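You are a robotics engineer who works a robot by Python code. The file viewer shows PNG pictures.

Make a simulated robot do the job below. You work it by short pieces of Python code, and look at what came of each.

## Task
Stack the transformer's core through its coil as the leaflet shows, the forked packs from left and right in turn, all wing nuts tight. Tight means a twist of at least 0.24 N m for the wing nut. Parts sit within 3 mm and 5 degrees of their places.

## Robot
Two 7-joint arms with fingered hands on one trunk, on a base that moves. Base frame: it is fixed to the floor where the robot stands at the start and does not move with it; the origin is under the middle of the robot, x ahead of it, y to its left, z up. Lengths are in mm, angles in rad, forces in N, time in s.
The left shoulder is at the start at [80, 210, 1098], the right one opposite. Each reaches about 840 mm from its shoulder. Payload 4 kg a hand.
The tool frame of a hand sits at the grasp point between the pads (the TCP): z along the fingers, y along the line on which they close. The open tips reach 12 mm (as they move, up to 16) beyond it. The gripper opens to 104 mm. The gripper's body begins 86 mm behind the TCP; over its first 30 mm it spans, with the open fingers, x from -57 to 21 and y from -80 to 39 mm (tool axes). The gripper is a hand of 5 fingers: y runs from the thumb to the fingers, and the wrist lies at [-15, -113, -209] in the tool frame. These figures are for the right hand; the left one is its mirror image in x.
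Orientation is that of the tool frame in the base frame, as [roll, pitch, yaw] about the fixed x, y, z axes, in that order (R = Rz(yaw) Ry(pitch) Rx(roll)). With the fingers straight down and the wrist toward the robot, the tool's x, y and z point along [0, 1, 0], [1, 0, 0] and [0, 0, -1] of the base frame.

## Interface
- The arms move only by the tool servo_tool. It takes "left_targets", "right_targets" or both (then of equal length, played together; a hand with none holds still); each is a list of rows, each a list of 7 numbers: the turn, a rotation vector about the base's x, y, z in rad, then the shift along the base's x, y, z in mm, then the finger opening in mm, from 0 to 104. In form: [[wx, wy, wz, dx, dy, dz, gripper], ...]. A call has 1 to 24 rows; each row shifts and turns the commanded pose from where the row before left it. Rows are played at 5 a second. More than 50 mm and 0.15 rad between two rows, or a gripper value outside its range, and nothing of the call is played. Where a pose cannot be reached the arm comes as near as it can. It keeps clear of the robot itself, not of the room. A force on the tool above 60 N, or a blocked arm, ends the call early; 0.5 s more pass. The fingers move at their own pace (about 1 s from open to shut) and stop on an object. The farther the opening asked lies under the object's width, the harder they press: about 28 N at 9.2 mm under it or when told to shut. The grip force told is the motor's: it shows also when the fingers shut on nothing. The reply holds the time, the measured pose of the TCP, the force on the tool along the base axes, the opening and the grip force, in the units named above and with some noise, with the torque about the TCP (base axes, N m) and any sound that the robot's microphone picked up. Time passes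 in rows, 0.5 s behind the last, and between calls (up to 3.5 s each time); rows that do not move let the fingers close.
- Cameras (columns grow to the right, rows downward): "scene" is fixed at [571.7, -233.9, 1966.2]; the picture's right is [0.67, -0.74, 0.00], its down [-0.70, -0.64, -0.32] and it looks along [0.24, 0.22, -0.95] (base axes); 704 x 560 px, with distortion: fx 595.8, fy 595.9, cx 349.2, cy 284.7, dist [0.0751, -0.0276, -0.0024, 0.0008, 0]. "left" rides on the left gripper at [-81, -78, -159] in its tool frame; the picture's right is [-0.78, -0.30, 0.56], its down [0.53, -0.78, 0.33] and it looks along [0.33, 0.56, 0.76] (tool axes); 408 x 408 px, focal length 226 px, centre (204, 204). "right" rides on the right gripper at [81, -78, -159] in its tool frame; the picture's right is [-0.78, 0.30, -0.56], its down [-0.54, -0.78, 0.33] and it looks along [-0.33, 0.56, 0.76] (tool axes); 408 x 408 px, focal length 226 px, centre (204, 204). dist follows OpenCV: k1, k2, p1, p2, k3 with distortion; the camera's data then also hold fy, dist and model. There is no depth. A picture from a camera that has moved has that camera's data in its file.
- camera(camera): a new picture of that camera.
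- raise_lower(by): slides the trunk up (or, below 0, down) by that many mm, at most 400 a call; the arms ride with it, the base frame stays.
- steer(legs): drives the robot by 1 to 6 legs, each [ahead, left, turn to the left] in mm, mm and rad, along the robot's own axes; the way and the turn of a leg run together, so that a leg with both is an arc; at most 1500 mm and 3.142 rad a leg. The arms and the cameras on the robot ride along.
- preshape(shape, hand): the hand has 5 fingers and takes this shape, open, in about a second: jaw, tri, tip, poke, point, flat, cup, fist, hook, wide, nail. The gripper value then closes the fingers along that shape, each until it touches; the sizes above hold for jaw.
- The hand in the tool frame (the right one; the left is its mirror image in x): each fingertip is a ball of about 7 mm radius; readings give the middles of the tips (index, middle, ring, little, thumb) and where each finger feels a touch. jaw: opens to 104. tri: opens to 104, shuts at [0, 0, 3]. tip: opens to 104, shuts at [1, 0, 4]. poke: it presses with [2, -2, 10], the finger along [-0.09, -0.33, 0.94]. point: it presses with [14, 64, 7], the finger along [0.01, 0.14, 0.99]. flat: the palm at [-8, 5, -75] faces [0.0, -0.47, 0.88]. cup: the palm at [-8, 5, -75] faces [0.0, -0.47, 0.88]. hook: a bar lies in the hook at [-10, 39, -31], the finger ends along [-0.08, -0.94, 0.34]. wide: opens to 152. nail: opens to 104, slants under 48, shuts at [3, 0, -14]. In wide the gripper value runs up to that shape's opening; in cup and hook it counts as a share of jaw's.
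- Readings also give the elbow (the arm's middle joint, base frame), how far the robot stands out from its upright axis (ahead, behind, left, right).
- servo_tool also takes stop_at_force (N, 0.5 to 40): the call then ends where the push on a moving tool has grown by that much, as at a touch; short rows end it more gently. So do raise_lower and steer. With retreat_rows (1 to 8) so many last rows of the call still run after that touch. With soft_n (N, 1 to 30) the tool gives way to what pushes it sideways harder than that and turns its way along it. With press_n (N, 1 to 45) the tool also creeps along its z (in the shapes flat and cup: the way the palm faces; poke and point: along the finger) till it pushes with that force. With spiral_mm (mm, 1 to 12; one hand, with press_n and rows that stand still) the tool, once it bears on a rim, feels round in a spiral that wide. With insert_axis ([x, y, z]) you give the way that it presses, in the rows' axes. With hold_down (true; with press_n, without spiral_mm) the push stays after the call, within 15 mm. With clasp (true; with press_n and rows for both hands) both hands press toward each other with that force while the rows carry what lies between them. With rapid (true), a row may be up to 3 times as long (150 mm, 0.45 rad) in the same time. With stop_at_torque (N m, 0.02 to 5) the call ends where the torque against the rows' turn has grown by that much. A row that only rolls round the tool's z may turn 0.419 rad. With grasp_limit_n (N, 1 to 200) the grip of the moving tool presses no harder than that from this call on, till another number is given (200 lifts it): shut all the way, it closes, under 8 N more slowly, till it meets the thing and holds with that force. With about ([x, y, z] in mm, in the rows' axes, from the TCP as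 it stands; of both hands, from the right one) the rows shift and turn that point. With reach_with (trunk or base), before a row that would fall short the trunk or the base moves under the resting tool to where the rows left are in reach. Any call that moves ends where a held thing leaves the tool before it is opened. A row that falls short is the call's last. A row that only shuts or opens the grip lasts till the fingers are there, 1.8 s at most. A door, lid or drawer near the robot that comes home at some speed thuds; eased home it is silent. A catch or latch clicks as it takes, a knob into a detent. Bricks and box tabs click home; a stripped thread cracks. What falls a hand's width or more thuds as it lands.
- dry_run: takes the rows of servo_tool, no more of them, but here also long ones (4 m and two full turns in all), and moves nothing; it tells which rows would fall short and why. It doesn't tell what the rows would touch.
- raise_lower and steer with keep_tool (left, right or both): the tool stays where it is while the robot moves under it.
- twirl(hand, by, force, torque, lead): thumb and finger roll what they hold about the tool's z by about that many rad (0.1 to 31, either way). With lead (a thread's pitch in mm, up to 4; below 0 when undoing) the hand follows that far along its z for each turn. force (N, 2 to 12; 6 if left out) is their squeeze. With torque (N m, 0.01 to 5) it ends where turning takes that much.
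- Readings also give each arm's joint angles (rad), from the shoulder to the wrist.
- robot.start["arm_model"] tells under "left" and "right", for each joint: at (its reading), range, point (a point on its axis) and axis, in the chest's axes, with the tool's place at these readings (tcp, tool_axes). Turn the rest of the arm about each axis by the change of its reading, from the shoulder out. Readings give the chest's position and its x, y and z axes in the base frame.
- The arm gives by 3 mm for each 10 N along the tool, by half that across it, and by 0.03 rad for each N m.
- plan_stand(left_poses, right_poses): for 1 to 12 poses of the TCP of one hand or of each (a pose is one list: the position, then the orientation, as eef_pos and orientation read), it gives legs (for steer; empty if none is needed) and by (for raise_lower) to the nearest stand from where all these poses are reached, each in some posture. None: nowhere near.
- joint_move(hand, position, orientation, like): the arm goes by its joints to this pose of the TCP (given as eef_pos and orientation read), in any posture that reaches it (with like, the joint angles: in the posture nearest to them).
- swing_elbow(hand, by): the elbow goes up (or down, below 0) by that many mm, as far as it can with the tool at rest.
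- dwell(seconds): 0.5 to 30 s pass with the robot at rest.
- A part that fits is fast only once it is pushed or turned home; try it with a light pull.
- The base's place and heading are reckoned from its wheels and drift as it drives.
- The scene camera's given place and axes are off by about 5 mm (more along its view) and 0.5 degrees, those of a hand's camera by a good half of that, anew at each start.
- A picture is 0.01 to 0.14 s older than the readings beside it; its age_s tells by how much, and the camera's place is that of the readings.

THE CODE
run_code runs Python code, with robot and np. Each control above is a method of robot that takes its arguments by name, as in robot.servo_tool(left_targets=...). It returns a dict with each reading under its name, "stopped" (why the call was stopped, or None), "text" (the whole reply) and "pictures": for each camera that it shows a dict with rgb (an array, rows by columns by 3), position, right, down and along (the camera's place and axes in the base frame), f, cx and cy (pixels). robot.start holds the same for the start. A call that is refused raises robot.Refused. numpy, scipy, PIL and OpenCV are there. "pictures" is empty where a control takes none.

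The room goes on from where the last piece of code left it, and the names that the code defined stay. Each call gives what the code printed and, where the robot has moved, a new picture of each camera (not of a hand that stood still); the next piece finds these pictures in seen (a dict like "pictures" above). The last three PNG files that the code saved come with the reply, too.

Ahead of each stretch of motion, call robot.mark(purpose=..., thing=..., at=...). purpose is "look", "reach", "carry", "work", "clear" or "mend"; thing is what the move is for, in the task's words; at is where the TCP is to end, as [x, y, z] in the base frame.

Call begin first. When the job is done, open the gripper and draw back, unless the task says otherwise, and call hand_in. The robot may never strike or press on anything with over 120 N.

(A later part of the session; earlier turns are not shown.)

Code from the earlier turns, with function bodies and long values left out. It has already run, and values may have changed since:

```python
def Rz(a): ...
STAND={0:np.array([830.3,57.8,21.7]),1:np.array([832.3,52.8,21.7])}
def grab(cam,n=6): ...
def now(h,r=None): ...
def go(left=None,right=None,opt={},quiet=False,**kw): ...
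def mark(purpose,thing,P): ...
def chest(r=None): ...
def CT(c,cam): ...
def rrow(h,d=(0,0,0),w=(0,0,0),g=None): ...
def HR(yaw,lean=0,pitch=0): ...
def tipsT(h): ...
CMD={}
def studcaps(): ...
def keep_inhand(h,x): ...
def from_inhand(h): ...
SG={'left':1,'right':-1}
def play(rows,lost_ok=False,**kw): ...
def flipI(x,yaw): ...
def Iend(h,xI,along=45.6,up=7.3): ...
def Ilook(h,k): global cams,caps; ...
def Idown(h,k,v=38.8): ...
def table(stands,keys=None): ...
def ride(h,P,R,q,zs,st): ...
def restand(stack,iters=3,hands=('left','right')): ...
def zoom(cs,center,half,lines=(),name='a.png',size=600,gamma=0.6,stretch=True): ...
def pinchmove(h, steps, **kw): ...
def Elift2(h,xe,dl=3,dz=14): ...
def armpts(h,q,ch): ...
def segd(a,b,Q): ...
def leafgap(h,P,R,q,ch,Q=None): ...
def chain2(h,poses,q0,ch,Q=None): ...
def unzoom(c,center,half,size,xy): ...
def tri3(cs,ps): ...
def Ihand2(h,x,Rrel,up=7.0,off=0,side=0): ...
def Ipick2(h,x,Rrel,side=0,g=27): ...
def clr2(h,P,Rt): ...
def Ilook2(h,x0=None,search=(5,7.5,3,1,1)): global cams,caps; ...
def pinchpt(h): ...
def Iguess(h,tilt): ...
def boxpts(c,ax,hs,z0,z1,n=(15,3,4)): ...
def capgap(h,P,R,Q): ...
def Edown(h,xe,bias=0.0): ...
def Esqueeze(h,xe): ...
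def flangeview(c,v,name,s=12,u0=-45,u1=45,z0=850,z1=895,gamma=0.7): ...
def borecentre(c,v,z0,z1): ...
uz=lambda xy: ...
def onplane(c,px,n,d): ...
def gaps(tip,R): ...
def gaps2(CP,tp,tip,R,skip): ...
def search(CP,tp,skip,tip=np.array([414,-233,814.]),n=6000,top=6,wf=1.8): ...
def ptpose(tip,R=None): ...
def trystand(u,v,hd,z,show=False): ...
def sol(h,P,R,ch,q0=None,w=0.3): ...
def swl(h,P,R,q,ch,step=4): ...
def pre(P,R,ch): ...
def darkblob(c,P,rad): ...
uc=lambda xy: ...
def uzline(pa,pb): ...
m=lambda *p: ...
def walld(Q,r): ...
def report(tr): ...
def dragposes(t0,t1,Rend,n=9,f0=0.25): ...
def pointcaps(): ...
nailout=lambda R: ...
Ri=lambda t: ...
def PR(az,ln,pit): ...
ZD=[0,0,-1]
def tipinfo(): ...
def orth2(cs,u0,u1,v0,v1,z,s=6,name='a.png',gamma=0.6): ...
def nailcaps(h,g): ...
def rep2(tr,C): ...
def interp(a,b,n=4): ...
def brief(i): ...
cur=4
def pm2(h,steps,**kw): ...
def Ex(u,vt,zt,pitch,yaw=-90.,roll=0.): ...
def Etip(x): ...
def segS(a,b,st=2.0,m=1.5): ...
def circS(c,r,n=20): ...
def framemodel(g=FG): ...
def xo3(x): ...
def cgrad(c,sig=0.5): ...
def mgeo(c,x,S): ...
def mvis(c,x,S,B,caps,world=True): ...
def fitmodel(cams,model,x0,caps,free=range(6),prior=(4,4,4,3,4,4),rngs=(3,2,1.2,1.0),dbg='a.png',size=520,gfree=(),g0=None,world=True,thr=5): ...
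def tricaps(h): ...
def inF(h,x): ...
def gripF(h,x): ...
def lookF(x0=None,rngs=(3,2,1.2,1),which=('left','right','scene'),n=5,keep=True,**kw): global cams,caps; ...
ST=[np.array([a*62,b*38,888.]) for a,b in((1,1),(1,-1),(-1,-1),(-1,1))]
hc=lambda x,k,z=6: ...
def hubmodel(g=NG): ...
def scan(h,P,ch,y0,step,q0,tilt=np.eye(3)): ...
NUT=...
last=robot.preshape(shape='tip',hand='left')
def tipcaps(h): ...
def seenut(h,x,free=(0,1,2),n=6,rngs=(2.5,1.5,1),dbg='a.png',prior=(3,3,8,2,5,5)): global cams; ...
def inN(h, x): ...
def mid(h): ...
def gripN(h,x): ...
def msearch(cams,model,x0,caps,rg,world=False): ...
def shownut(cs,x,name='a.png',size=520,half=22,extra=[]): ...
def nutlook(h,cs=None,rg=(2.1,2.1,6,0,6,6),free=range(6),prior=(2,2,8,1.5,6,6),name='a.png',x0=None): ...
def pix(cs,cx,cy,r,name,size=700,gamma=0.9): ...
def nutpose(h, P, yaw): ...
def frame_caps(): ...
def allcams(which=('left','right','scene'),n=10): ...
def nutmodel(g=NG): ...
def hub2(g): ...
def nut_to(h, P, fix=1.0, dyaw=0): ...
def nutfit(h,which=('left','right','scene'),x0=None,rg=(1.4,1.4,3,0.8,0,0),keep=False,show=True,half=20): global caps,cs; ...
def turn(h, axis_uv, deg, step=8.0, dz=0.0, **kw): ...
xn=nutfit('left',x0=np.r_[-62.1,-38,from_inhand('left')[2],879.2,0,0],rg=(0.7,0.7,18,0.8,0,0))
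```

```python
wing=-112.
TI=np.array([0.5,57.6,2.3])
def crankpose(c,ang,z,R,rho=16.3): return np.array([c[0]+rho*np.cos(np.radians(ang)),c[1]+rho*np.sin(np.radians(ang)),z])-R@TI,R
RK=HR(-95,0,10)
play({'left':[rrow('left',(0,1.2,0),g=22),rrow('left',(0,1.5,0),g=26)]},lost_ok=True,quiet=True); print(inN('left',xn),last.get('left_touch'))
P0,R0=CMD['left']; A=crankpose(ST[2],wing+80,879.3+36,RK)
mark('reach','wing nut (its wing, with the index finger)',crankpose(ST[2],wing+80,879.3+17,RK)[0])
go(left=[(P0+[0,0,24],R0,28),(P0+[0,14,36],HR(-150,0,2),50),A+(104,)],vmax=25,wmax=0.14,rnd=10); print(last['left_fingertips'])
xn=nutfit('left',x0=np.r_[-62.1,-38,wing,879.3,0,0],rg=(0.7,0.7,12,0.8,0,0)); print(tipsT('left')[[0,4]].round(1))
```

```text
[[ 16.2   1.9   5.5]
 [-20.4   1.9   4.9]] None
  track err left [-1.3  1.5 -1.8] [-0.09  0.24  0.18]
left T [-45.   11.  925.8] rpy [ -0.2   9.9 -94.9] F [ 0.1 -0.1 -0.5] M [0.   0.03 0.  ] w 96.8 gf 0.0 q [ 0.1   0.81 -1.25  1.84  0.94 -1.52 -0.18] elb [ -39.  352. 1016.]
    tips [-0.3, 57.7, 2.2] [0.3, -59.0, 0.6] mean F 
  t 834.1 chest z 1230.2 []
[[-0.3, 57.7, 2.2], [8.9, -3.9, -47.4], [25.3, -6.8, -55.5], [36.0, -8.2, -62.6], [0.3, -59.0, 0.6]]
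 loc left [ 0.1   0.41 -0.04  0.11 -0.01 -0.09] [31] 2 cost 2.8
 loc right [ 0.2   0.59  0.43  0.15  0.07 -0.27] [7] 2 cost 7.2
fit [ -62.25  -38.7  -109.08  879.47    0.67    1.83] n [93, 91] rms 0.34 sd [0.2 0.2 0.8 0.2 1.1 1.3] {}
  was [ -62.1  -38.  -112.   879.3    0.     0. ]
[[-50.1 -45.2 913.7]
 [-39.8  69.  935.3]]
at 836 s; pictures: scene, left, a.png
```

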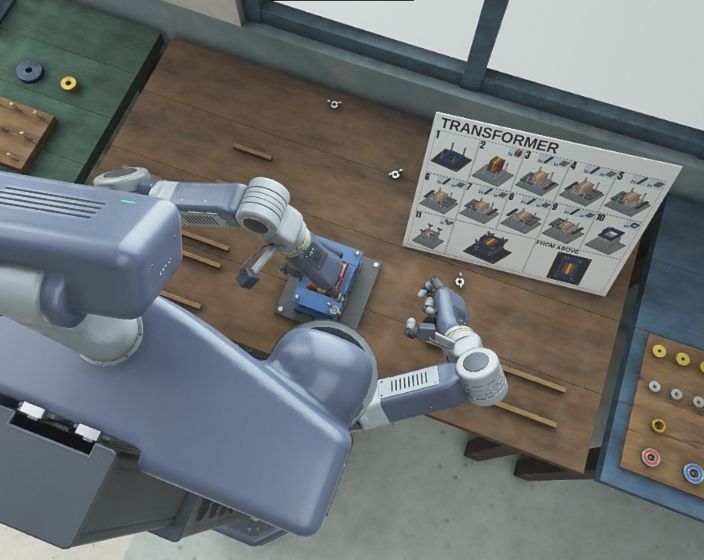

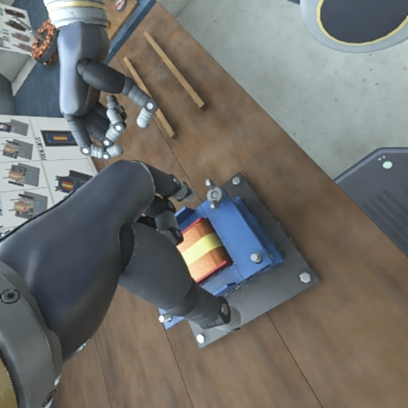

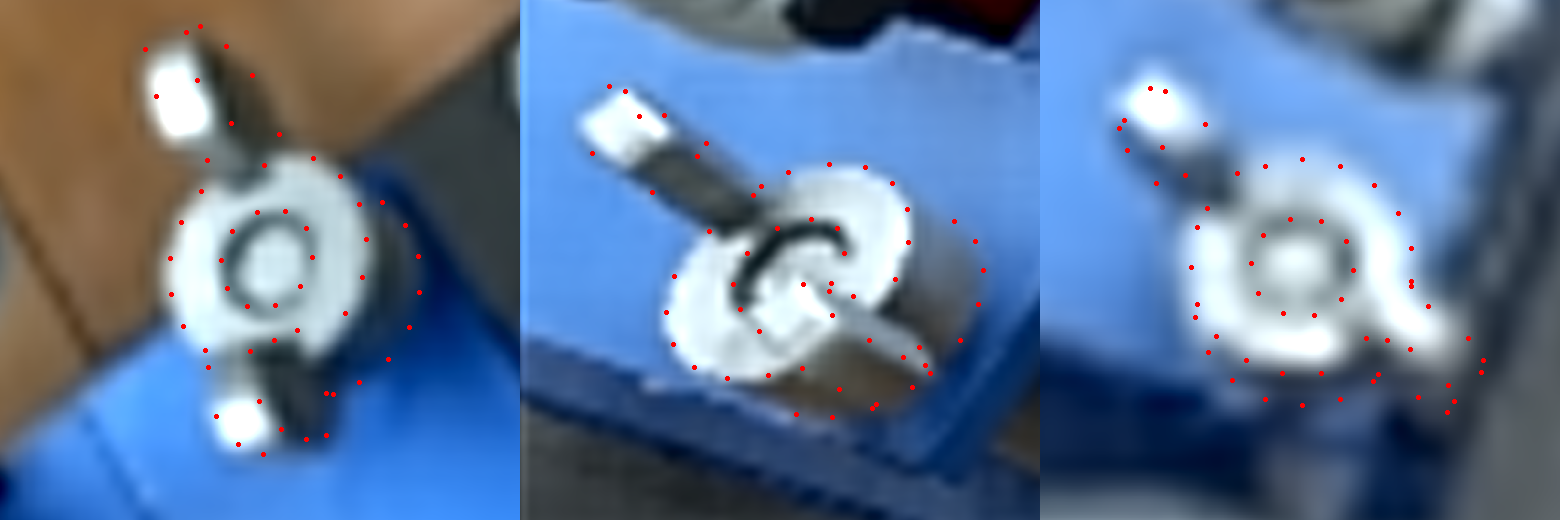

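```python
def fpolar(h,c,i=0):
    t=tipsT(h)[i]; d=t[:2]-np.array(c[:2]); return np.hypot(*d),np.degrees(np.arctan2(d[1],d[0])),t[2]
def crank(h,c,deg,z1,z0=None,rho=16.3,step=22.,stop=5.,i=0,**kw):
    r0,a0,zn=fpolar(h,c,i); t=tipsT(h)[i]+(CMD[h][0]-now(h)[0])*0.5; pts=[]
    pol=lambda a,z:np.array([c[0]+rho*np.cos(np.radians(a)),c[1]+rho*np.sin(np.radians(a)),z])
    if z0 is not None:
        m_=max(1,int(np.ceil(abs(zn-z0)/6))); pts+=[pol(a0-10*(k+1)/m_,zn+(z0-zn)*(k+1)/m_) for k in range(m_)]; a0-=10; zn=z0
    n=int(np.ceil(abs(deg)/step)); pts+=[pol(a0+deg*(k+1)/n,zn+(z1-zn)*(k+1)/n) for k in range(n)]
    rows=[]
    for p in pts: rows.append(rrow(h,p-t)); t=p
    play({h:rows},stop_at_force=stop,**kw); print('finger',np.round(fpolar(h,c,i),1),last.get(h+'_touch'))
C2=(-62.1,-38.3)
mark('work','wing nut',crankpose(C2,-76,895,RK)[0])
crank('left',C2,-(35+360),895.2,z0=896.4)
r_,a_,z_=fpolar('left',C2)
xn=nutfit('left',x0=np.r_[-62.1,-38.3,a_-33,878.3,0,0],rg=(0.7,0.7,18,1.6,0,0))
```

```text
track err left [-0.1  1.6 -1.5] [-0.08  0.15  0.04]
left T [-52.3   3.1 906.5] rpy [ -0.2   9.9 -95. ] F [-0.8  0.7  0.2] M [0.   0.03 0.  ] w 96.2 gf 0.0 q [ 0.09  0.77 -1.3   1.82  0.89 -1.48 -0.18] elb [ -48.  355. 1009.]
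    tips [0.2, 56.9, 3.2] [0.3, -59.0, 0.6] mean F 
  t 841.6 chest z 1230.7 []
finger [ 14.8 -69.5 893.6] None
 loc left [ 0.11  0.57 -0.11  0.16 -0.01 -0.13] [31] 2 cost 3.5
 loc right [ 0.19  0.61  0.44  0.16  0.08 -0.28] [7] 2 cost 7.1
fit [ -62.24  -38.81 -113.2   878.73    1.09   -0.37] n [85, 33] rms 0.31 sd [0.2 0.3 0.8 0.3 1.  1.4] {}
  was [ -62.1   -38.3  -102.49  878.3     0.      0.  ]
at 843 s; pictures: scene, left, a.png
```

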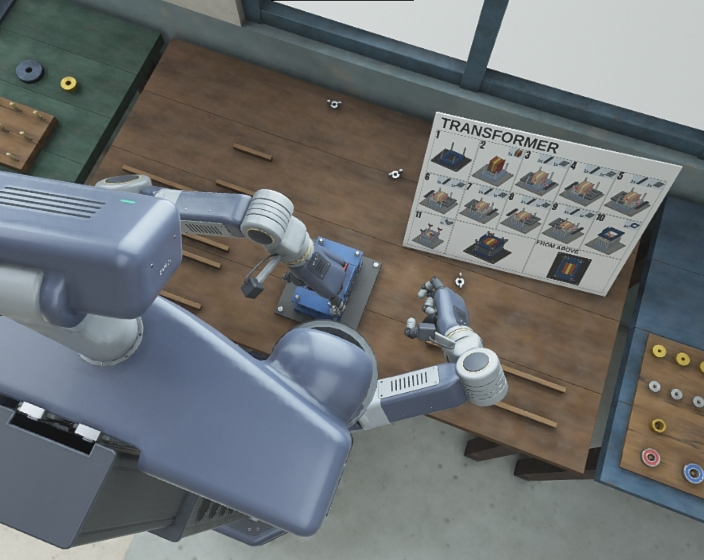

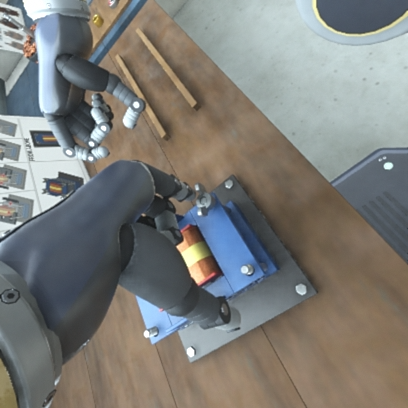

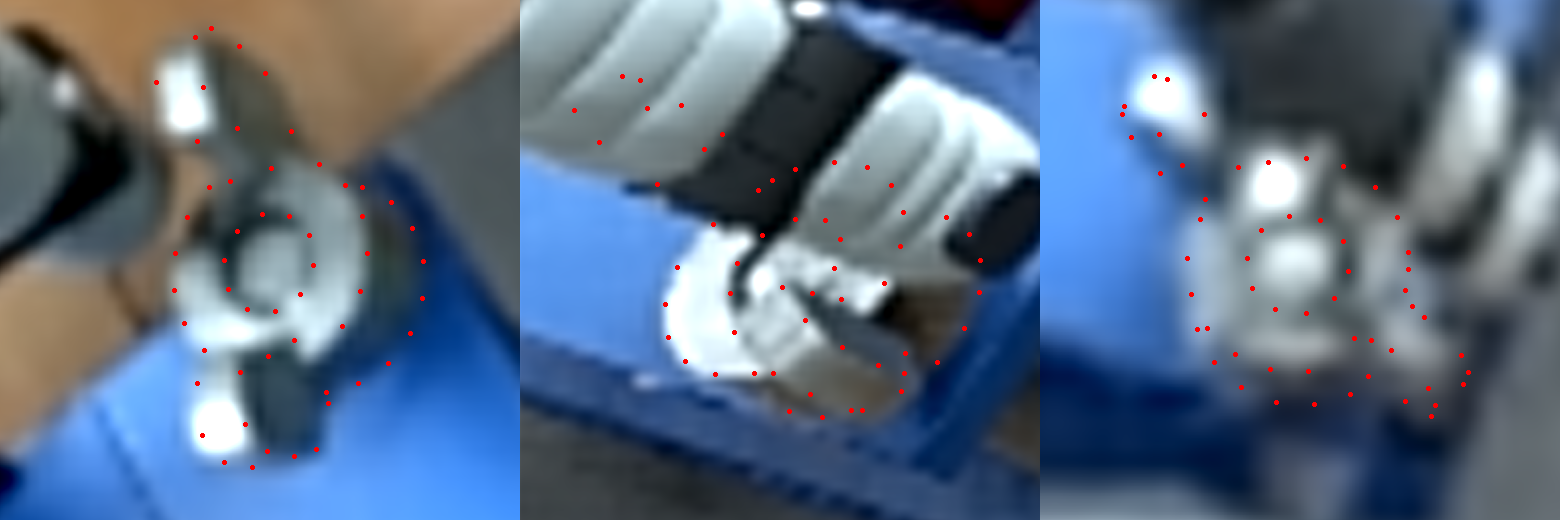

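```python
CMD['left']=(CMD['left'][0]*0+now('left')[0],CMD['left'][1])
crank('left',C2,-660,894.3,step=27.5,rho=16.6)
r_,a_,z_=fpolar('left',C2)
xn=nutfit('left',x0=np.r_[-62.1,-38.3,a_-40,877,0,0],rg=(0.7,0.7,18,1.6,0,0))
```

```text
track err left [ 0.7 -0.7 -1. ] [ 0.23  0.21 -0.03]
left T [-40.4  13.5 906.2] rpy [ -0.3  10.2 -95. ] F [-0.4  0.1 -0.3] M [-0.03  0.   -0.02] w 89.4 gf 0.0 q [ 0.14  0.78 -1.3   1.82  0.92 -1.47 -0.22] elb [ -45.  365. 1011.]
    tips [-0.3, 57.7, 2.2] [0.3, -59.0, 0.6] mean F 
  t 853.2 chest z 1230.5 []
finger [ 17.  -14.8 893.8] None
 loc left [ 0.01  0.46  0.04  0.09 -0.   -0.14] [33] 2 cost 3.7
 loc right [ 0.19  0.63  0.44  0.16  0.07 -0.27] [7] 2 cost 6.9
fit [-62.01 -38.5  -53.04 876.47   1.15  -0.56] n [79, 74] rms 0.36 sd [0.3 0.3 0.9 0.2 1.3 1.5] {}
  was [-62.1  -38.3  -54.75 877.     0.     0.  ]
at 855 s; pictures: scene, left, a.png
```

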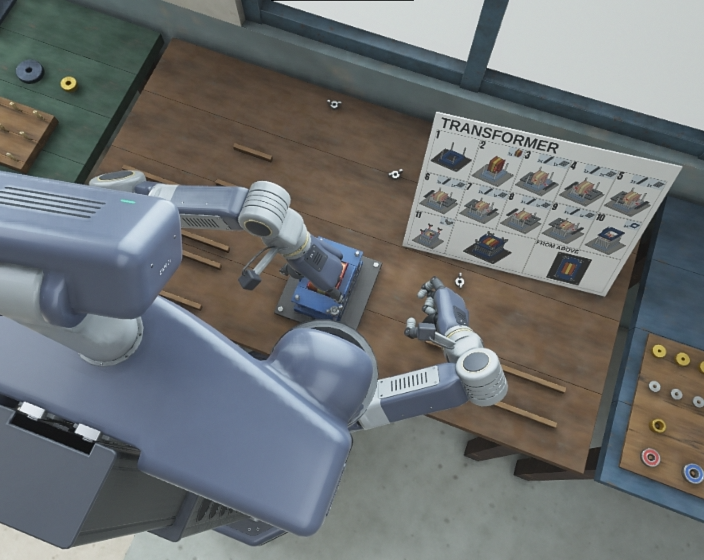

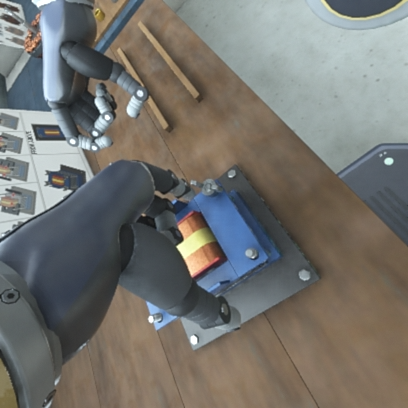

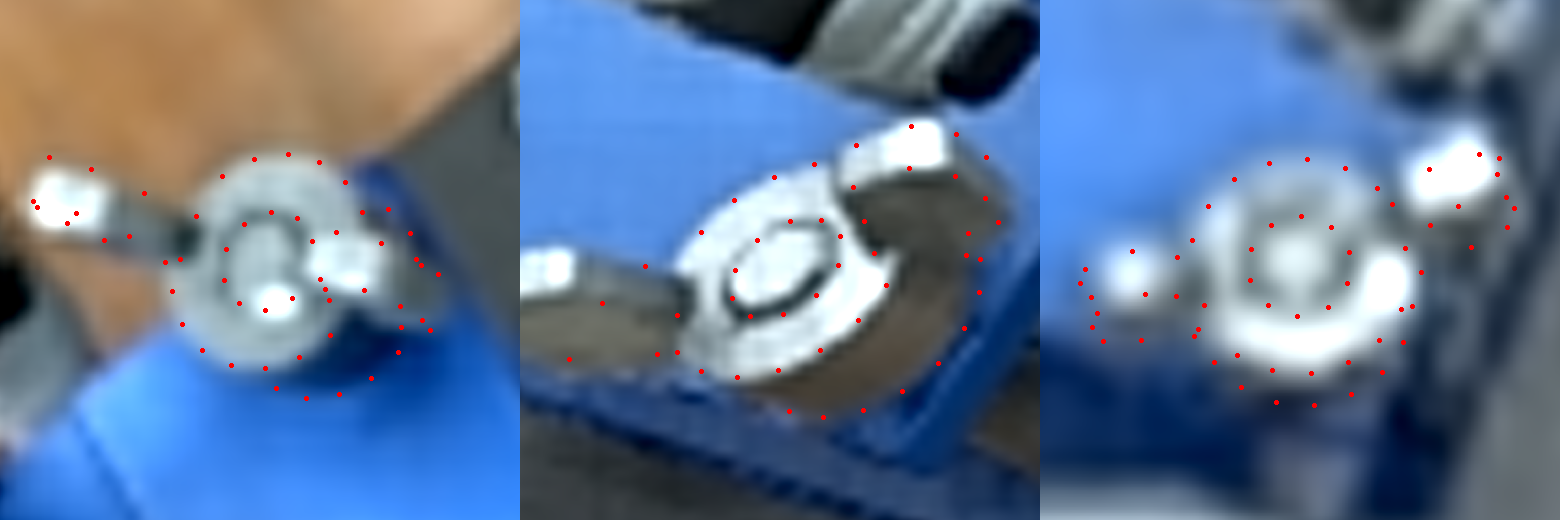

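```python
crank('left',C2,-480,892.8,step=20,rho=16.6,stop=4.5)
r_,a_,z_=fpolar('left',C2)
xn=nutfit('left',x0=np.r_[-62.1,-38.3,a_-38,875.8,0,0],rg=(0.7,0.7,18,0.8,0,0))
```

```text
track err left [ 0.  -1.6  1.5] [-0.1   0.15  0.49]
left T [-68.8   4.8 907.1] rpy [ -0.2   9.9 -94.5] F [ 2.2 -1.8  0.6] M [-0.08 -0.01  0.1 ] w 96.8 gf 0.1 q [ 0.1   0.76 -1.34  1.87  0.87 -1.48 -0.12] elb [ -49.  355. 1008.]
    tips [0.0, 59.0, 2.0] [0.3, -59.0, 0.6] mean F 
  t 863.0 chest z 1230.6 ['left_touch: [[-3.3, 53.9, 3.1], -, -, -, -]']
finger [  18.3 -127.9  895. ] [[-3.3, 53.9, 3.1], None, None, None, None]
 loc left [ 0.21 -0.05 -0.49  0.02  0.05 -0.12] [31] 3 cost 2.5
 loc right [ 0.18  0.63  0.47  0.16  0.08 -0.3 ] [7] 2 cost 7.0
fit [ -62.86  -39.12 -160.62  876.06    1.43   -2.73] n [78, 43] rms 0.38 sd [0.3 0.3 1.2 0.3 1.5 1.3] {}
  was [ -62.1   -38.3  -165.85  875.8     0.      0.  ]
at 865 s; pictures: scene, left, a.png
```

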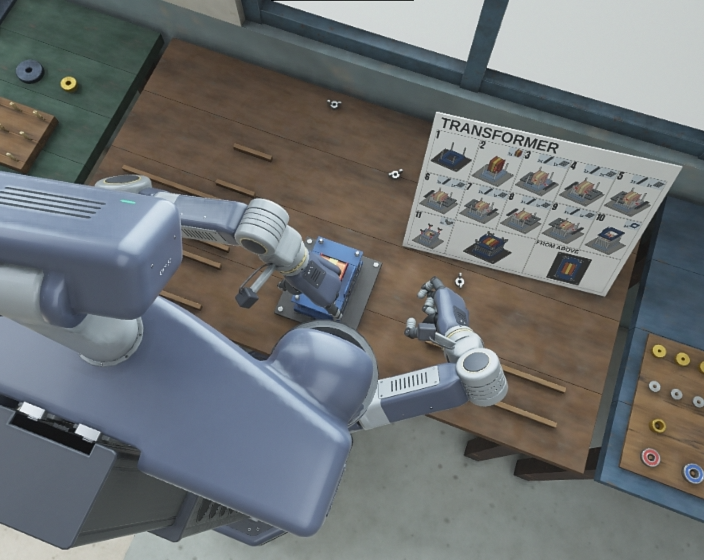

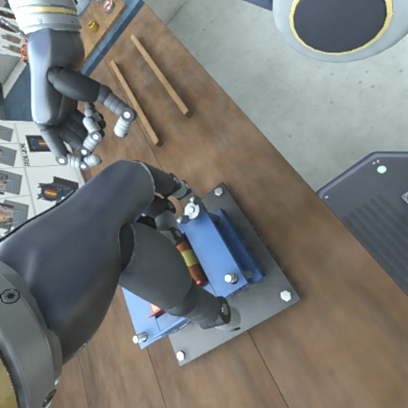

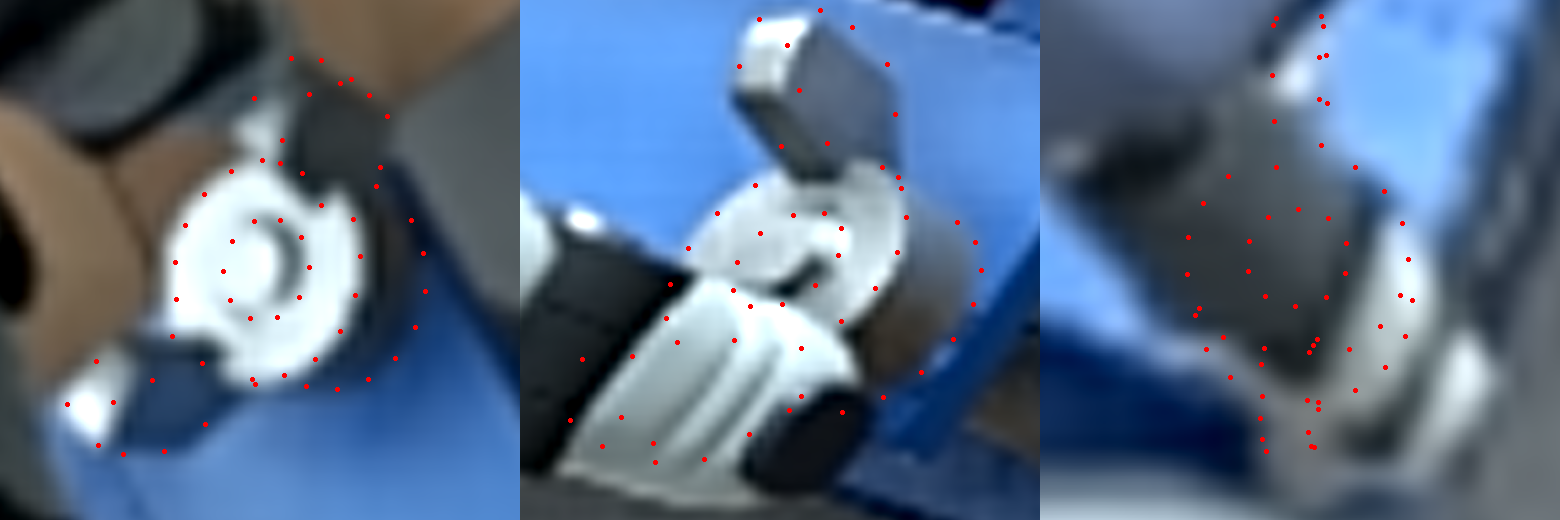

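```python
def ntorque(h,c):
    # torque the hand puts on the nut (clockwise positive), about the stud
    Z=Rz(-np.radians(STAND[cur][2])); F=Z@np.array(last.get(h+'_mean force',last[h+'_ft_force'])); F1=Z@np.array(last[h+'_ft_force']); M=Z@np.array(last[h+'_moment']); P,R=now(h); r=(P[:2]-np.array(c[:2]))/1000
    tq=M[2]+r[0]*F1[1]-r[1]*F1[0]; out=[round(float(tq),3)]
    t=[q for q in last.get(h+'_touch',[]) if q is not None]
    if len(t)==1: r=((P+R@np.array(t[0]))[:2]-np.array(c[:2]))/1000; out.append(round(float(r[0]*F[1]-r[1]*F[0]),3))
    return out
print(ntorque('left',C2))
crank('left',C2,-70,894.0,step=7,rho=16.3,stop=5); print(ntorque('left',C2))
r_,a_,z_=fpolar('left',C2)
xn=nutfit('left',x0=np.r_[-62.1,-38.3,a_-33,875.8,0,0],rg=(0.7,0.7,18,0.8,0,0))
```

```text
[0.018, 0.045]
  track err left [ 0.4  0.  -0.6] [ 0.09  0.17 -0.15]
left T [-72.7  25.  904.9] rpy [ -0.3  10.1 -95.1] F [ 0.5  0.7 -0.3] M [-0.01  0.   -0.06] w 88.8 gf 0.2 q [ 0.19  0.72 -1.38  1.93  0.86 -1.5  -0.16] elb [ -62.  372. 1002.]
    tips [-0.1, 45.3, 4.8] [0.3, -59.0, 0.6] mean F 
  t 869.6 chest z 1231.6 ['left_touch: [[4.2, 53.1, 3.6], -, -, -, -]']
finger [ 24.5 126.5 892.3] [[4.2, 53.1, 3.6], None, None, None, None]
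[-0.097, -0.013]
 loc left [ 0.16  0.58  0.21  0.1  -0.03 -0.06] [34] 2 cost 2.8
 loc right [ 0.16  0.73  0.53  0.19  0.1  -0.35] [8] 2 cost 8.5
fit [-62.21 -37.62 114.64 874.93  -0.81  -0.42] n [4, 78] rms 0.33 sd [0.3 0.7 0.8 0.7 1.1 1.5] {}
  was [-62.1  -38.3   93.51 875.8    0.     0.  ]
at 871 s; pictures: scene, left, a.png
```

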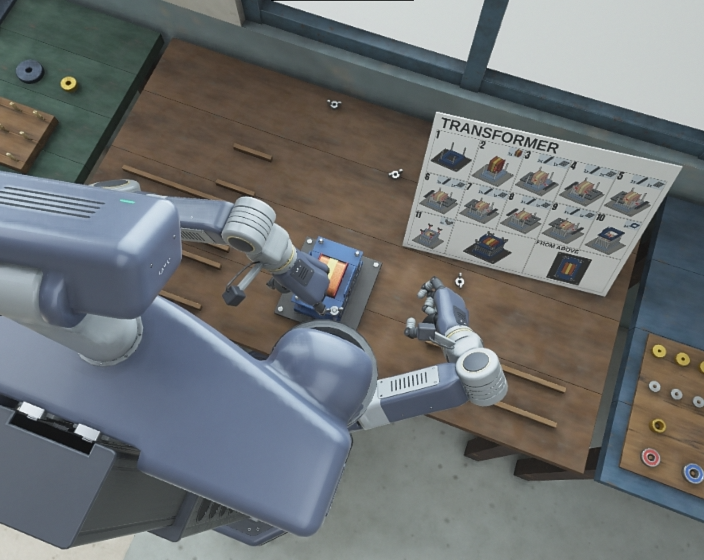

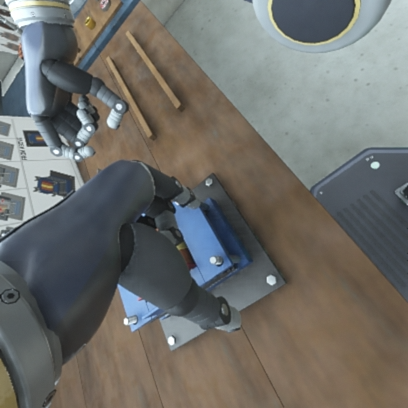

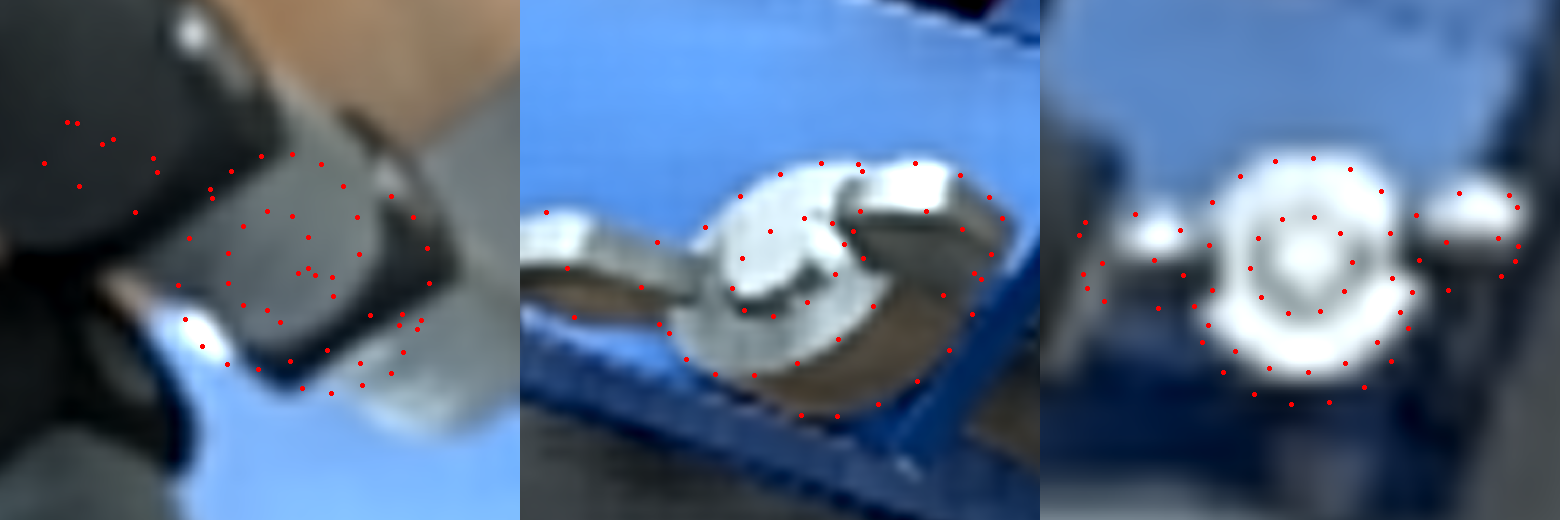

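```python
def tipC(h,g):
    s=1 if h=='left' else -1; d=g/2+7; m=lambda p:np.array([s*p[0],p[1],p[2]],float); k=np.clip((2*d-30)/88,0,1)
    Ti=m((-0.5,d-0.5,4)); Tt=m((0,-d-0.5,2.8))
    ch_=[[(Tt,7.5),(Tt+m((0,-12+10*k,-22-3*k)),10.5),(m((0,-42-10*k,-52-8*k)),13),(m((-5,-33,-88)),20)],[(Ti,7.5),(Ti+m((-2,14-12*k,-19-5*k)),8.5),(m((-6,43+9*k,-40-10*k)),10),(m((-12,33,-75)),12)]]
    o=[np.r_[a[0]+(b[0]-a[0])*t,a[1]+(b[1]-a[1])*t] for c in ch_ for a,b in zip(c[:-1],c[1:]) for t in np.linspace(0,1,5)]
    return np.vstack([o,nailcaps(h,27)[35:]])
def nuthand(h,x,R,up=7.8): return xo3(x)+[0,0,up]-R@np.array([-0.4*SG[h],-0.6,3.4]),R
ch=chest(); ql=np.array(last['left_joint angles']); C34=tipC('left',32)
for y,l in((25,-30),(35,-30),(45,-25),(35,-35)):
    Pn,Rn=nuthand('left',NUT[1],HR(y,l)); print(y,l); rep2([(Pn,Rn)],C34); chain2('left',[now('left'),(np.array([200,110,920.]),HR(-20,-15)),(Pn+[-10,0,45],Rn),(Pn,Rn)],ql,ch)
for y,l in((8,-30),(8,-35),(15,-38)):
    Pn,Rn=nuthand('left',NUT[2],HR(y,l)); print(y,l); rep2([(Pn,Rn),(Pn+[0,0,30],Rn)],C34)
```

```text
25 -30
[407. 148. 812.] wall 8 leaf 201 floor 0 obs 7
[-73.  25. 905.] [ 0.21  0.72 -1.39  1.95  0.86 -1.5  -0.16] err 0 mg 0.5 elb [ -59.  370. 1002.] wr [ -50.   98. 1131.] leaf (383, 236)
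[200. 110. 920.] [ 0.42  0.7  -0.99  1.6   0.6  -1.26  0.44] err 0 mg 0.75 elb [-84. 400. 993.] wr [ 117.  213. 1118.] leaf (358, 184)
[397. 148. 857.] [ 0.08  0.88 -0.74  0.8   0.26 -0.76  1.17] err 0 mg 0.76 elb [ -25.  340. 1027.] wr [ 244.  206. 1030.] leaf (306, 195)
[407. 148. 812.] [ 0.    0.9  -0.73  0.57  0.28 -0.58  1.16] err 0 mg 0.53 elb [ -19.  324. 1032.] wr [254. 206. 985.] leaf (307, 201)
35 -30
[406. 148. 812.] wall 14 leaf 188 floor 0 obs 6
[-73.  25. 905.] [ 0.21  0.72 -1.39  1.95  0.86 -1.5  -0.16] err 0 mg 0.5 elb [ -59.  370. 1002.] wr [ -50.   98. 1131.] leaf (383, 236)
[200. 110. 920.] [ 0.42  0.7  -0.99  1.6   0.6  -1.26  0.44] err 0 mg 0.75 elb [-84. 400. 993.] wr [ 117.  213. 1118.] leaf (358, 184)
[396. 148. 857.] [ 0.02  0.87 -0.72  0.81  0.05 -0.85  1.46] err 0 mg 0.77 elb [ -26.  327. 1025.] wr [ 236.  179. 1030.] leaf (280, 181)
[406. 148. 812.] [-0.05  0.9  -0.72  0.59  0.03 -0.68  1.51] err 0 mg 0.55 elb [ -20.  312. 1030.] wr [246. 179. 985.] leaf (279, 188)
45 -25
[406. 147. 812.] wall 19 leaf 169 floor 0 obs 4
[-73.  25. 905.] [ 0.21  0.72 -1.39  1.95  0.86 -1.5  -0.16] err 0 mg 0.5 elb [ -59.  370. 1002.] wr [ -50.   98. 1131.] leaf (383, 236)
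[200. 110. 920.] [ 0.42  0.7  -0.99  1.6   0.6  -1.26  0.44] err 0 mg 0.75 elb [-84. 400. 993.] wr [ 117.  213. 1118.] leaf (358, 184)
[396. 147. 857.] [-0.09  0.95 -0.74  0.7  -0.04 -1.02  1.67] err 0 mg 0.66 elb [  -9.  302. 1043.] wr [ 244.  139. 1040.] leaf (239, 159)
[406. 147. 812.] [-0.16  0.98 -0.74  0.45 -0.06 -0.84  1.74] err 0 mg 0.41 elb [  -5.  283. 1051.] wr [254. 139. 995.] leaf (239, 169)
35 -35
[406. 148. 812.] wall 16 leaf 200 floor 0 obs 6
[-73.  25. 905.] [ 0.21  0.72 -1.39  1.95  0.86 -1.5  -0.16] err 0 mg 0.5 elb [ -59.  370. 1002.] wr [ -50.   98. 1131.] leaf (383, 236)
[200. 110. 920.] [ 0.42  0.7  -0.99  1.6   0.6  -1.26  0.44] err 0 mg 0.75 elb [-84. 400. 993.] wr [ 117.  213. 1118.] leaf (358, 184)
[396. 148. 857.] [ 0.05  0.81 -0.69  0.85  0.03 -0.77  1.47] err 0 mg 0.82 elb [ -39.  331. 1012.] wr [ 227.  191. 1019.] leaf (293, 194)
[406. 148. 812.] [-0.02  0.84 -0.69  0.63  0.01 -0.6   1.53] err 0 mg 0.6 elb [ -32.  318. 1018.] wr [237. 191. 974.] leaf (292, 200)
8 -30
[291. -39. 812.] wall 115 leaf 46 floor 0 obs 1
[291. -39. 842.] wall 115 leaf 52 floor 30 obs 13
8 -35
[291. -39. 812.] wall 116 leaf 60 floor 0 obs 1
[291. -39. 842.] wall 116 leaf 66 floor 30 obs 13
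15 -38
[290. -39. 811.] wall 120 leaf 60 floor 0 obs 3
[290. -39. 841.] wall 120 leaf 67 floor 30 obs 13
at 871 s; pictures: none, as the robot has not moved
```

```python
Pn,Rn=nuthand('left',NUT[1],HR(35,-28)); P0,R0=CMD['left']
mark('reach','wing nut',Pn)
go(left=[(P0+[-2,0,28],R0,104),(np.array([200,110,925.]),HR(-20,-15),32),(Pn+[-14,0,50],Rn,32),(Pn+[-2,0,28],Rn,32)],vmax=38,wmax=0.14,rnd=20); print(last['left_fingertips'])
c=CT(grab('left',10),'left'); y=msearch([c],nutmodel,NUT[1],tipcaps('left'),(4.2,4.2,9,0,0,0))
xn=fitmodel([c],nutmodel,y,tipcaps('left'),free=(0,1,2),rngs=(1.2,1),world=False,dbg=None,thr=3); shownut([c],xn,name='b.png'); print(inN('left',xn))
cs,caps=allcams(('right','scene'))
xS2=fitmodel(cs,nutmodel,[-62.1,-38.2,114.6,875.8,0,0],caps,free=(2,3),rngs=(1.5,1.2,1),world=False,dbg=None,thr=4); shownut(cs,xS2,name='c.png')
xF=fitmodel(cs,framemodel,[0,0,0,869.8,0,0],caps+studcaps(),rngs=(2,1.5,1),prior=(1,1,1,3,2,2))
```

```text
track err left [ 1.  -1.5  0.9] [-0.45  0.21 -0.11]
left T [405.4 146.  840.7] rpy [-28.2   0.4  34.9] F [ 0.3 -0.2  0.2] M [0.   0.01 0.01] w 30.5 gf 0.1 q [-0.05  0.92 -0.7   0.65  0.05 -0.8   1.46] elb [ -18.  318. 1034.]
    tips [-0.3, 23.9, 3.7] [0.6, -23.2, 3.3] mean F 
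  t 875.8 chest z 1229.5 []
[[-0.3, 23.9, 3.7], [8.9, -3.9, -47.4], [25.3, -6.8, -55.5], [36.0, -8.2, -62.6], [0.6, -23.2, 3.3]]
fit [407.45 147.29 -76.88 801.2    0.     0.  ] n [72] rms 0.48 sd [0.2 0.3 1.5] {}
[[ 21.5  -1.4  36.2]
 [-25.6  -1.4  36.5]]
 loc right [ 0.25  0.62  0.41  0.15  0.07 -0.27] [7] 2 cost 7.0
fit [-62.1  -38.2  113.38 874.93   0.     0.  ] n [75, 76] rms 0.39 sd [0.9 0.2] {}
fit [  0.64   0.74  -0.1  869.08   0.35  -0.5 ] n [274, 346] rms 0.31 sd [0.1 0.1 0.1 0.2 0.1 0.2] {}
at 876 s; pictures: scene, left, b.png, c.png, a.png
```

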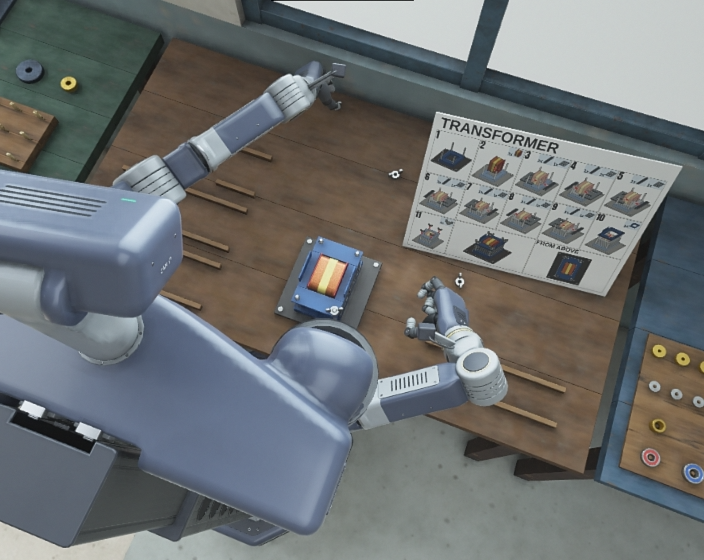

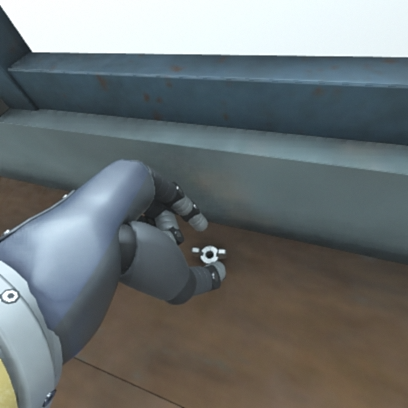

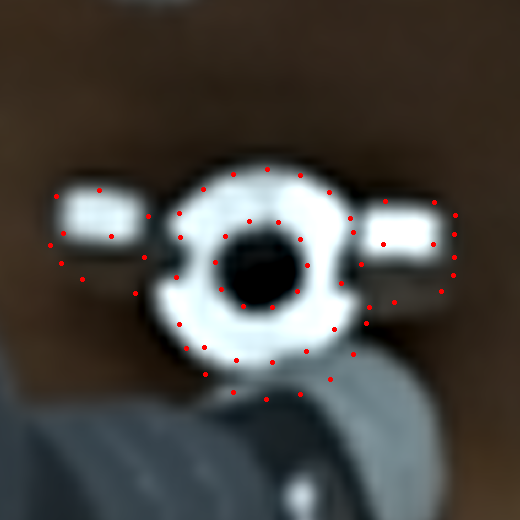

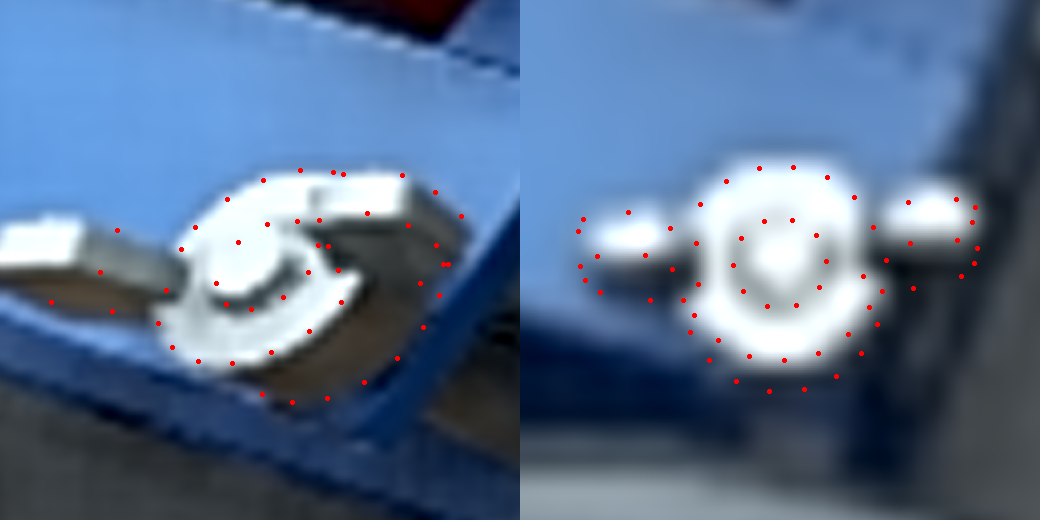

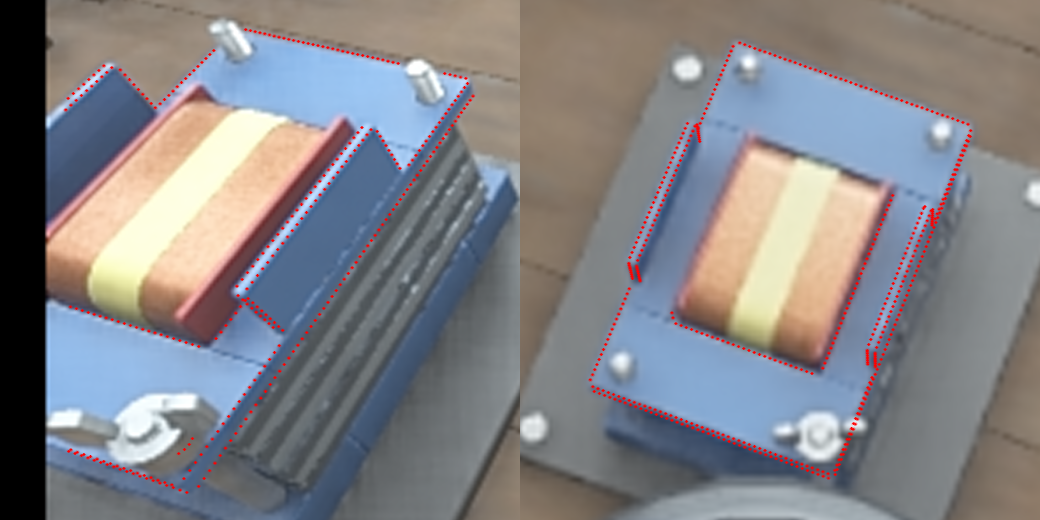

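```python
def nut_down(h,xn,up=9.5,g=29):
    d=xo3(xn)+[0,0,up]-mid(h); d[:2]+=(now(h)[0]-CMD[h][0])[:2]*0; n=int(np.ceil(abs(d[2])/4.5))
    play({h:[rrow(h,(d[0]/2,d[1]/2,d[2]/n),g=g)]*2+[rrow(h,(0,0,d[2]/n),g=g)]*(n-2)},stop_at_force=2.5,quiet=True); print(last['stopped'])
    c=CT(grab(h,10),h); y=msearch([c],nutmodel,xn,tipcaps(h),(2.8,2.8,3,0,0,0))
    xn=fitmodel([c],nutmodel,y,tipcaps(h),free=(0,1,2),rngs=(1.2,1),world=False,dbg=None,thr=3); shownut([c],xn); print(inN(h,xn)); return xn
xn=nut_down('left',xn)
```

```text
None
fit [406.81 146.39 -80.39 801.2    0.     0.  ] n [60] rms 0.47 sd [0.2 0.2 1.5] {}
[[ 21.8   3.    7.3]
 [-22.8   3.    8.8]]
at 877 s; pictures: scene, left, a.png
```

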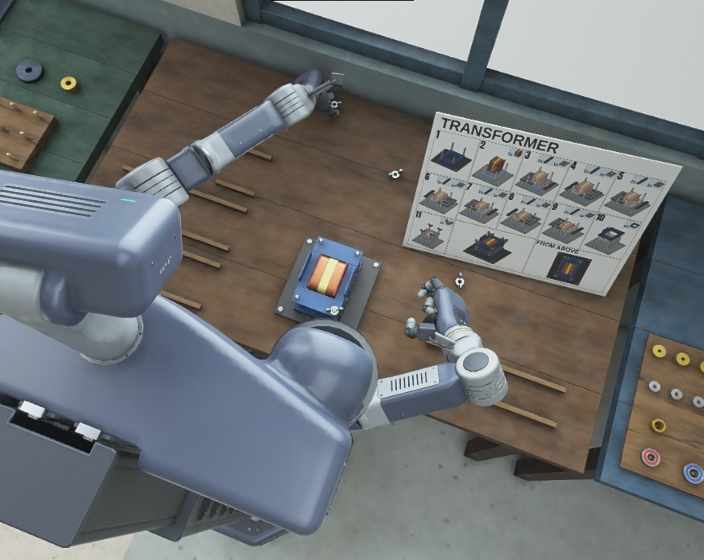

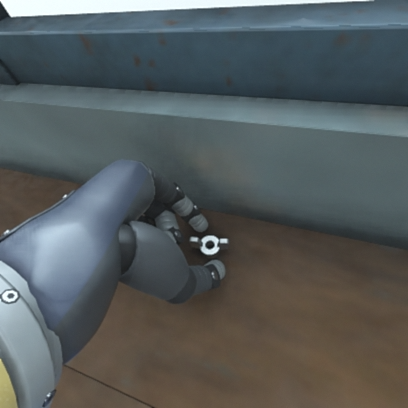

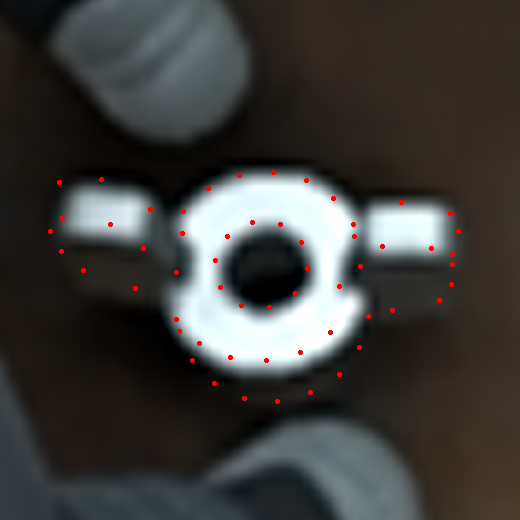

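```python
def nut_grip(h,xn,lat=0.6):
    t=tipsT(h)[[0,4]]; e=t[0]-t[1]; e[2]=0; e/=np.linalg.norm(e); nn=np.array([-e[1],e[0],0]); d=xo3(xn)+lat*SG[h]*nn-mid(h)
    play({h:[rrow(h,(d[0]*0.5,d[1]*0.5,0),g=27)]*2+[rrow(h,(0,0,-0.8),g=27)]*4},stop_at_force=1.8,quiet=True); print(last['stopped'],inN(h,xn).tolist(),last.get(h+'_touch'))
    play({h:[rrow(h,(0,0,0.4),g=27),rrow(h,g=0)]},grasp_limit_n=9)
    c=CT(grab(h,10),h); y=msearch([c],nutmodel,xn,tipcaps(h),(3.5,3.5,9,0,0,0))
    xn=fitmodel([c],nutmodel,y,tipcaps(h),free=(0,1,2),rngs=(1.2,1),world=False,dbg=None,thr=3); shownut([c],xn); gripN(h,xn); keep_inhand(h,xn); return xn
xn=nut_grip('left',xn)
```

```text
stopped in row 5 (left hand): the force on the tool changed by as much as was asked; the commanded pose now lies on the row's line, as far along as the tool got [[23.0, 1.6, 8.0], [-20.9, 1.6, 8.8]] [[6.2, 22.1, 12.2], None, None, None, None]
  track err left [ 0.1  0.2 -0.2] [-0.09 -0.07  0.  ]
left T [406.  150.3 813.1] rpy [-28.2   0.2  34.7] F [0.2 0.6 2.1] M [ 0.03 -0.01  0.01] w 8.1 gf 3.3 q [-0.08  0.92 -0.7   0.54  0.03 -0.7   1.49] elb [ -18.  308. 1034.]
    tips [-1.9, 12.2, 5.9] [0.0, -16.5, 2.8] mean F 
  t 879.8 chest z 1229.5 ['left_touch: [[0.2, 8.8, 6.2], -, -, -, [0.6, -11.0, 4.9]]']
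fit [405.5  145.51 -78.7  801.2    0.     0.  ] n [71] rms 0.52 sd [0.2 0.3 1.2] {}
tips [[15.3, 0.9, 7.6], [-13.5, 0.9, 9.5]] touch [[11.7, 2.2, 6.3], None, None, None, [-8.0, 1.0, 7.3]]
at 880 s; pictures: scene, left, a.png
```

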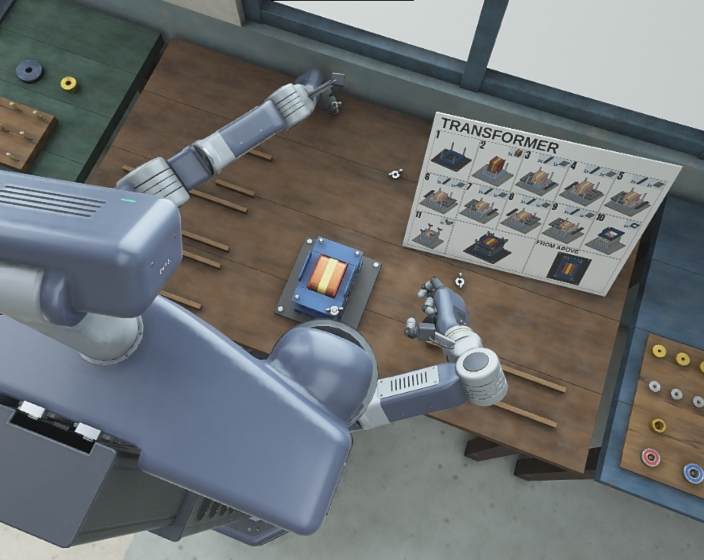

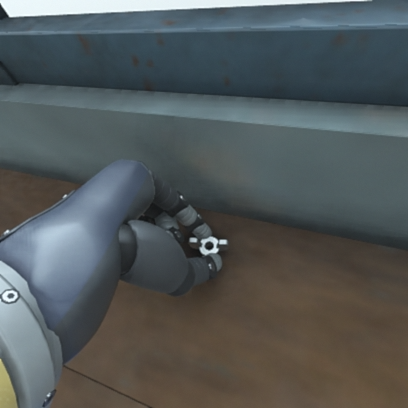

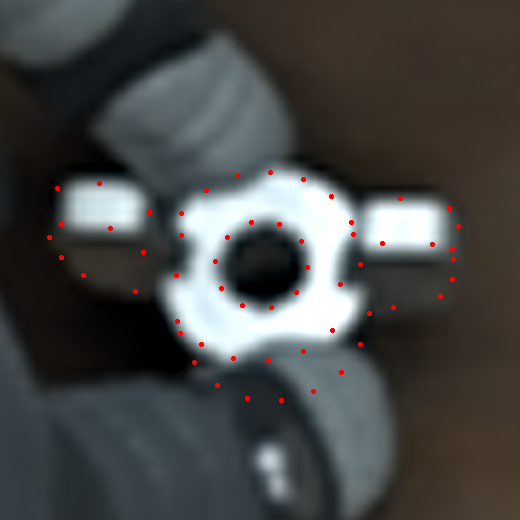

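```python
mark('carry','wing nut',ST[0]+[0,0,6])
play({'left':[rrow('left')]*2+[rrow('left',(0,0,2)),rrow('left',(-1,0,5)),rrow('left',(-3,0,8))]},grasp_limit_n=10)
xn=nutlook('left',rg=(2.1,2.1,6,0,0,0),prior=(2,2,8,1,4,4))
```

```text
track err left [-0.3 -2.6  0. ] [ 0.05  0.03 -0.  ]
left T [401.6 147.6 828.2] rpy [-28.1   0.2  34.7] F [ 0.1 -0.   0.3] M [-0.01 -0.02 -0.02] w 11.4 gf 4.6 q [-0.06  0.91 -0.7   0.63  0.03 -0.77  1.47] elb [ -21.  316. 1028.]
    tips [-1.3, 12.0, 3.9] [0.0, -16.5, 2.8] mean F 
  t 881.2 chest z 1229.5 ['left_touch: [[0.3, 6.3, 3.8], -, -, -, [-0.1, -10.1, 3.0]]']
fit [400.93 144.67 -79.11 816.22  -0.54   0.66] n [66] rms 0.46 sd [0.5 0.5 1.3 0.9 1.5 1.9] {}
  was [401.1 142.8 -78.7 816.3  -0.    0.1]
tips [[14.3, -0.2, 9.1], [-14.3, -0.2, 9.6]] touch [[8.5, 1.0, 8.5], None, None, None, [-7.9, 0.0, 9.4]]
at 881 s; pictures: scene, left, a.png
```

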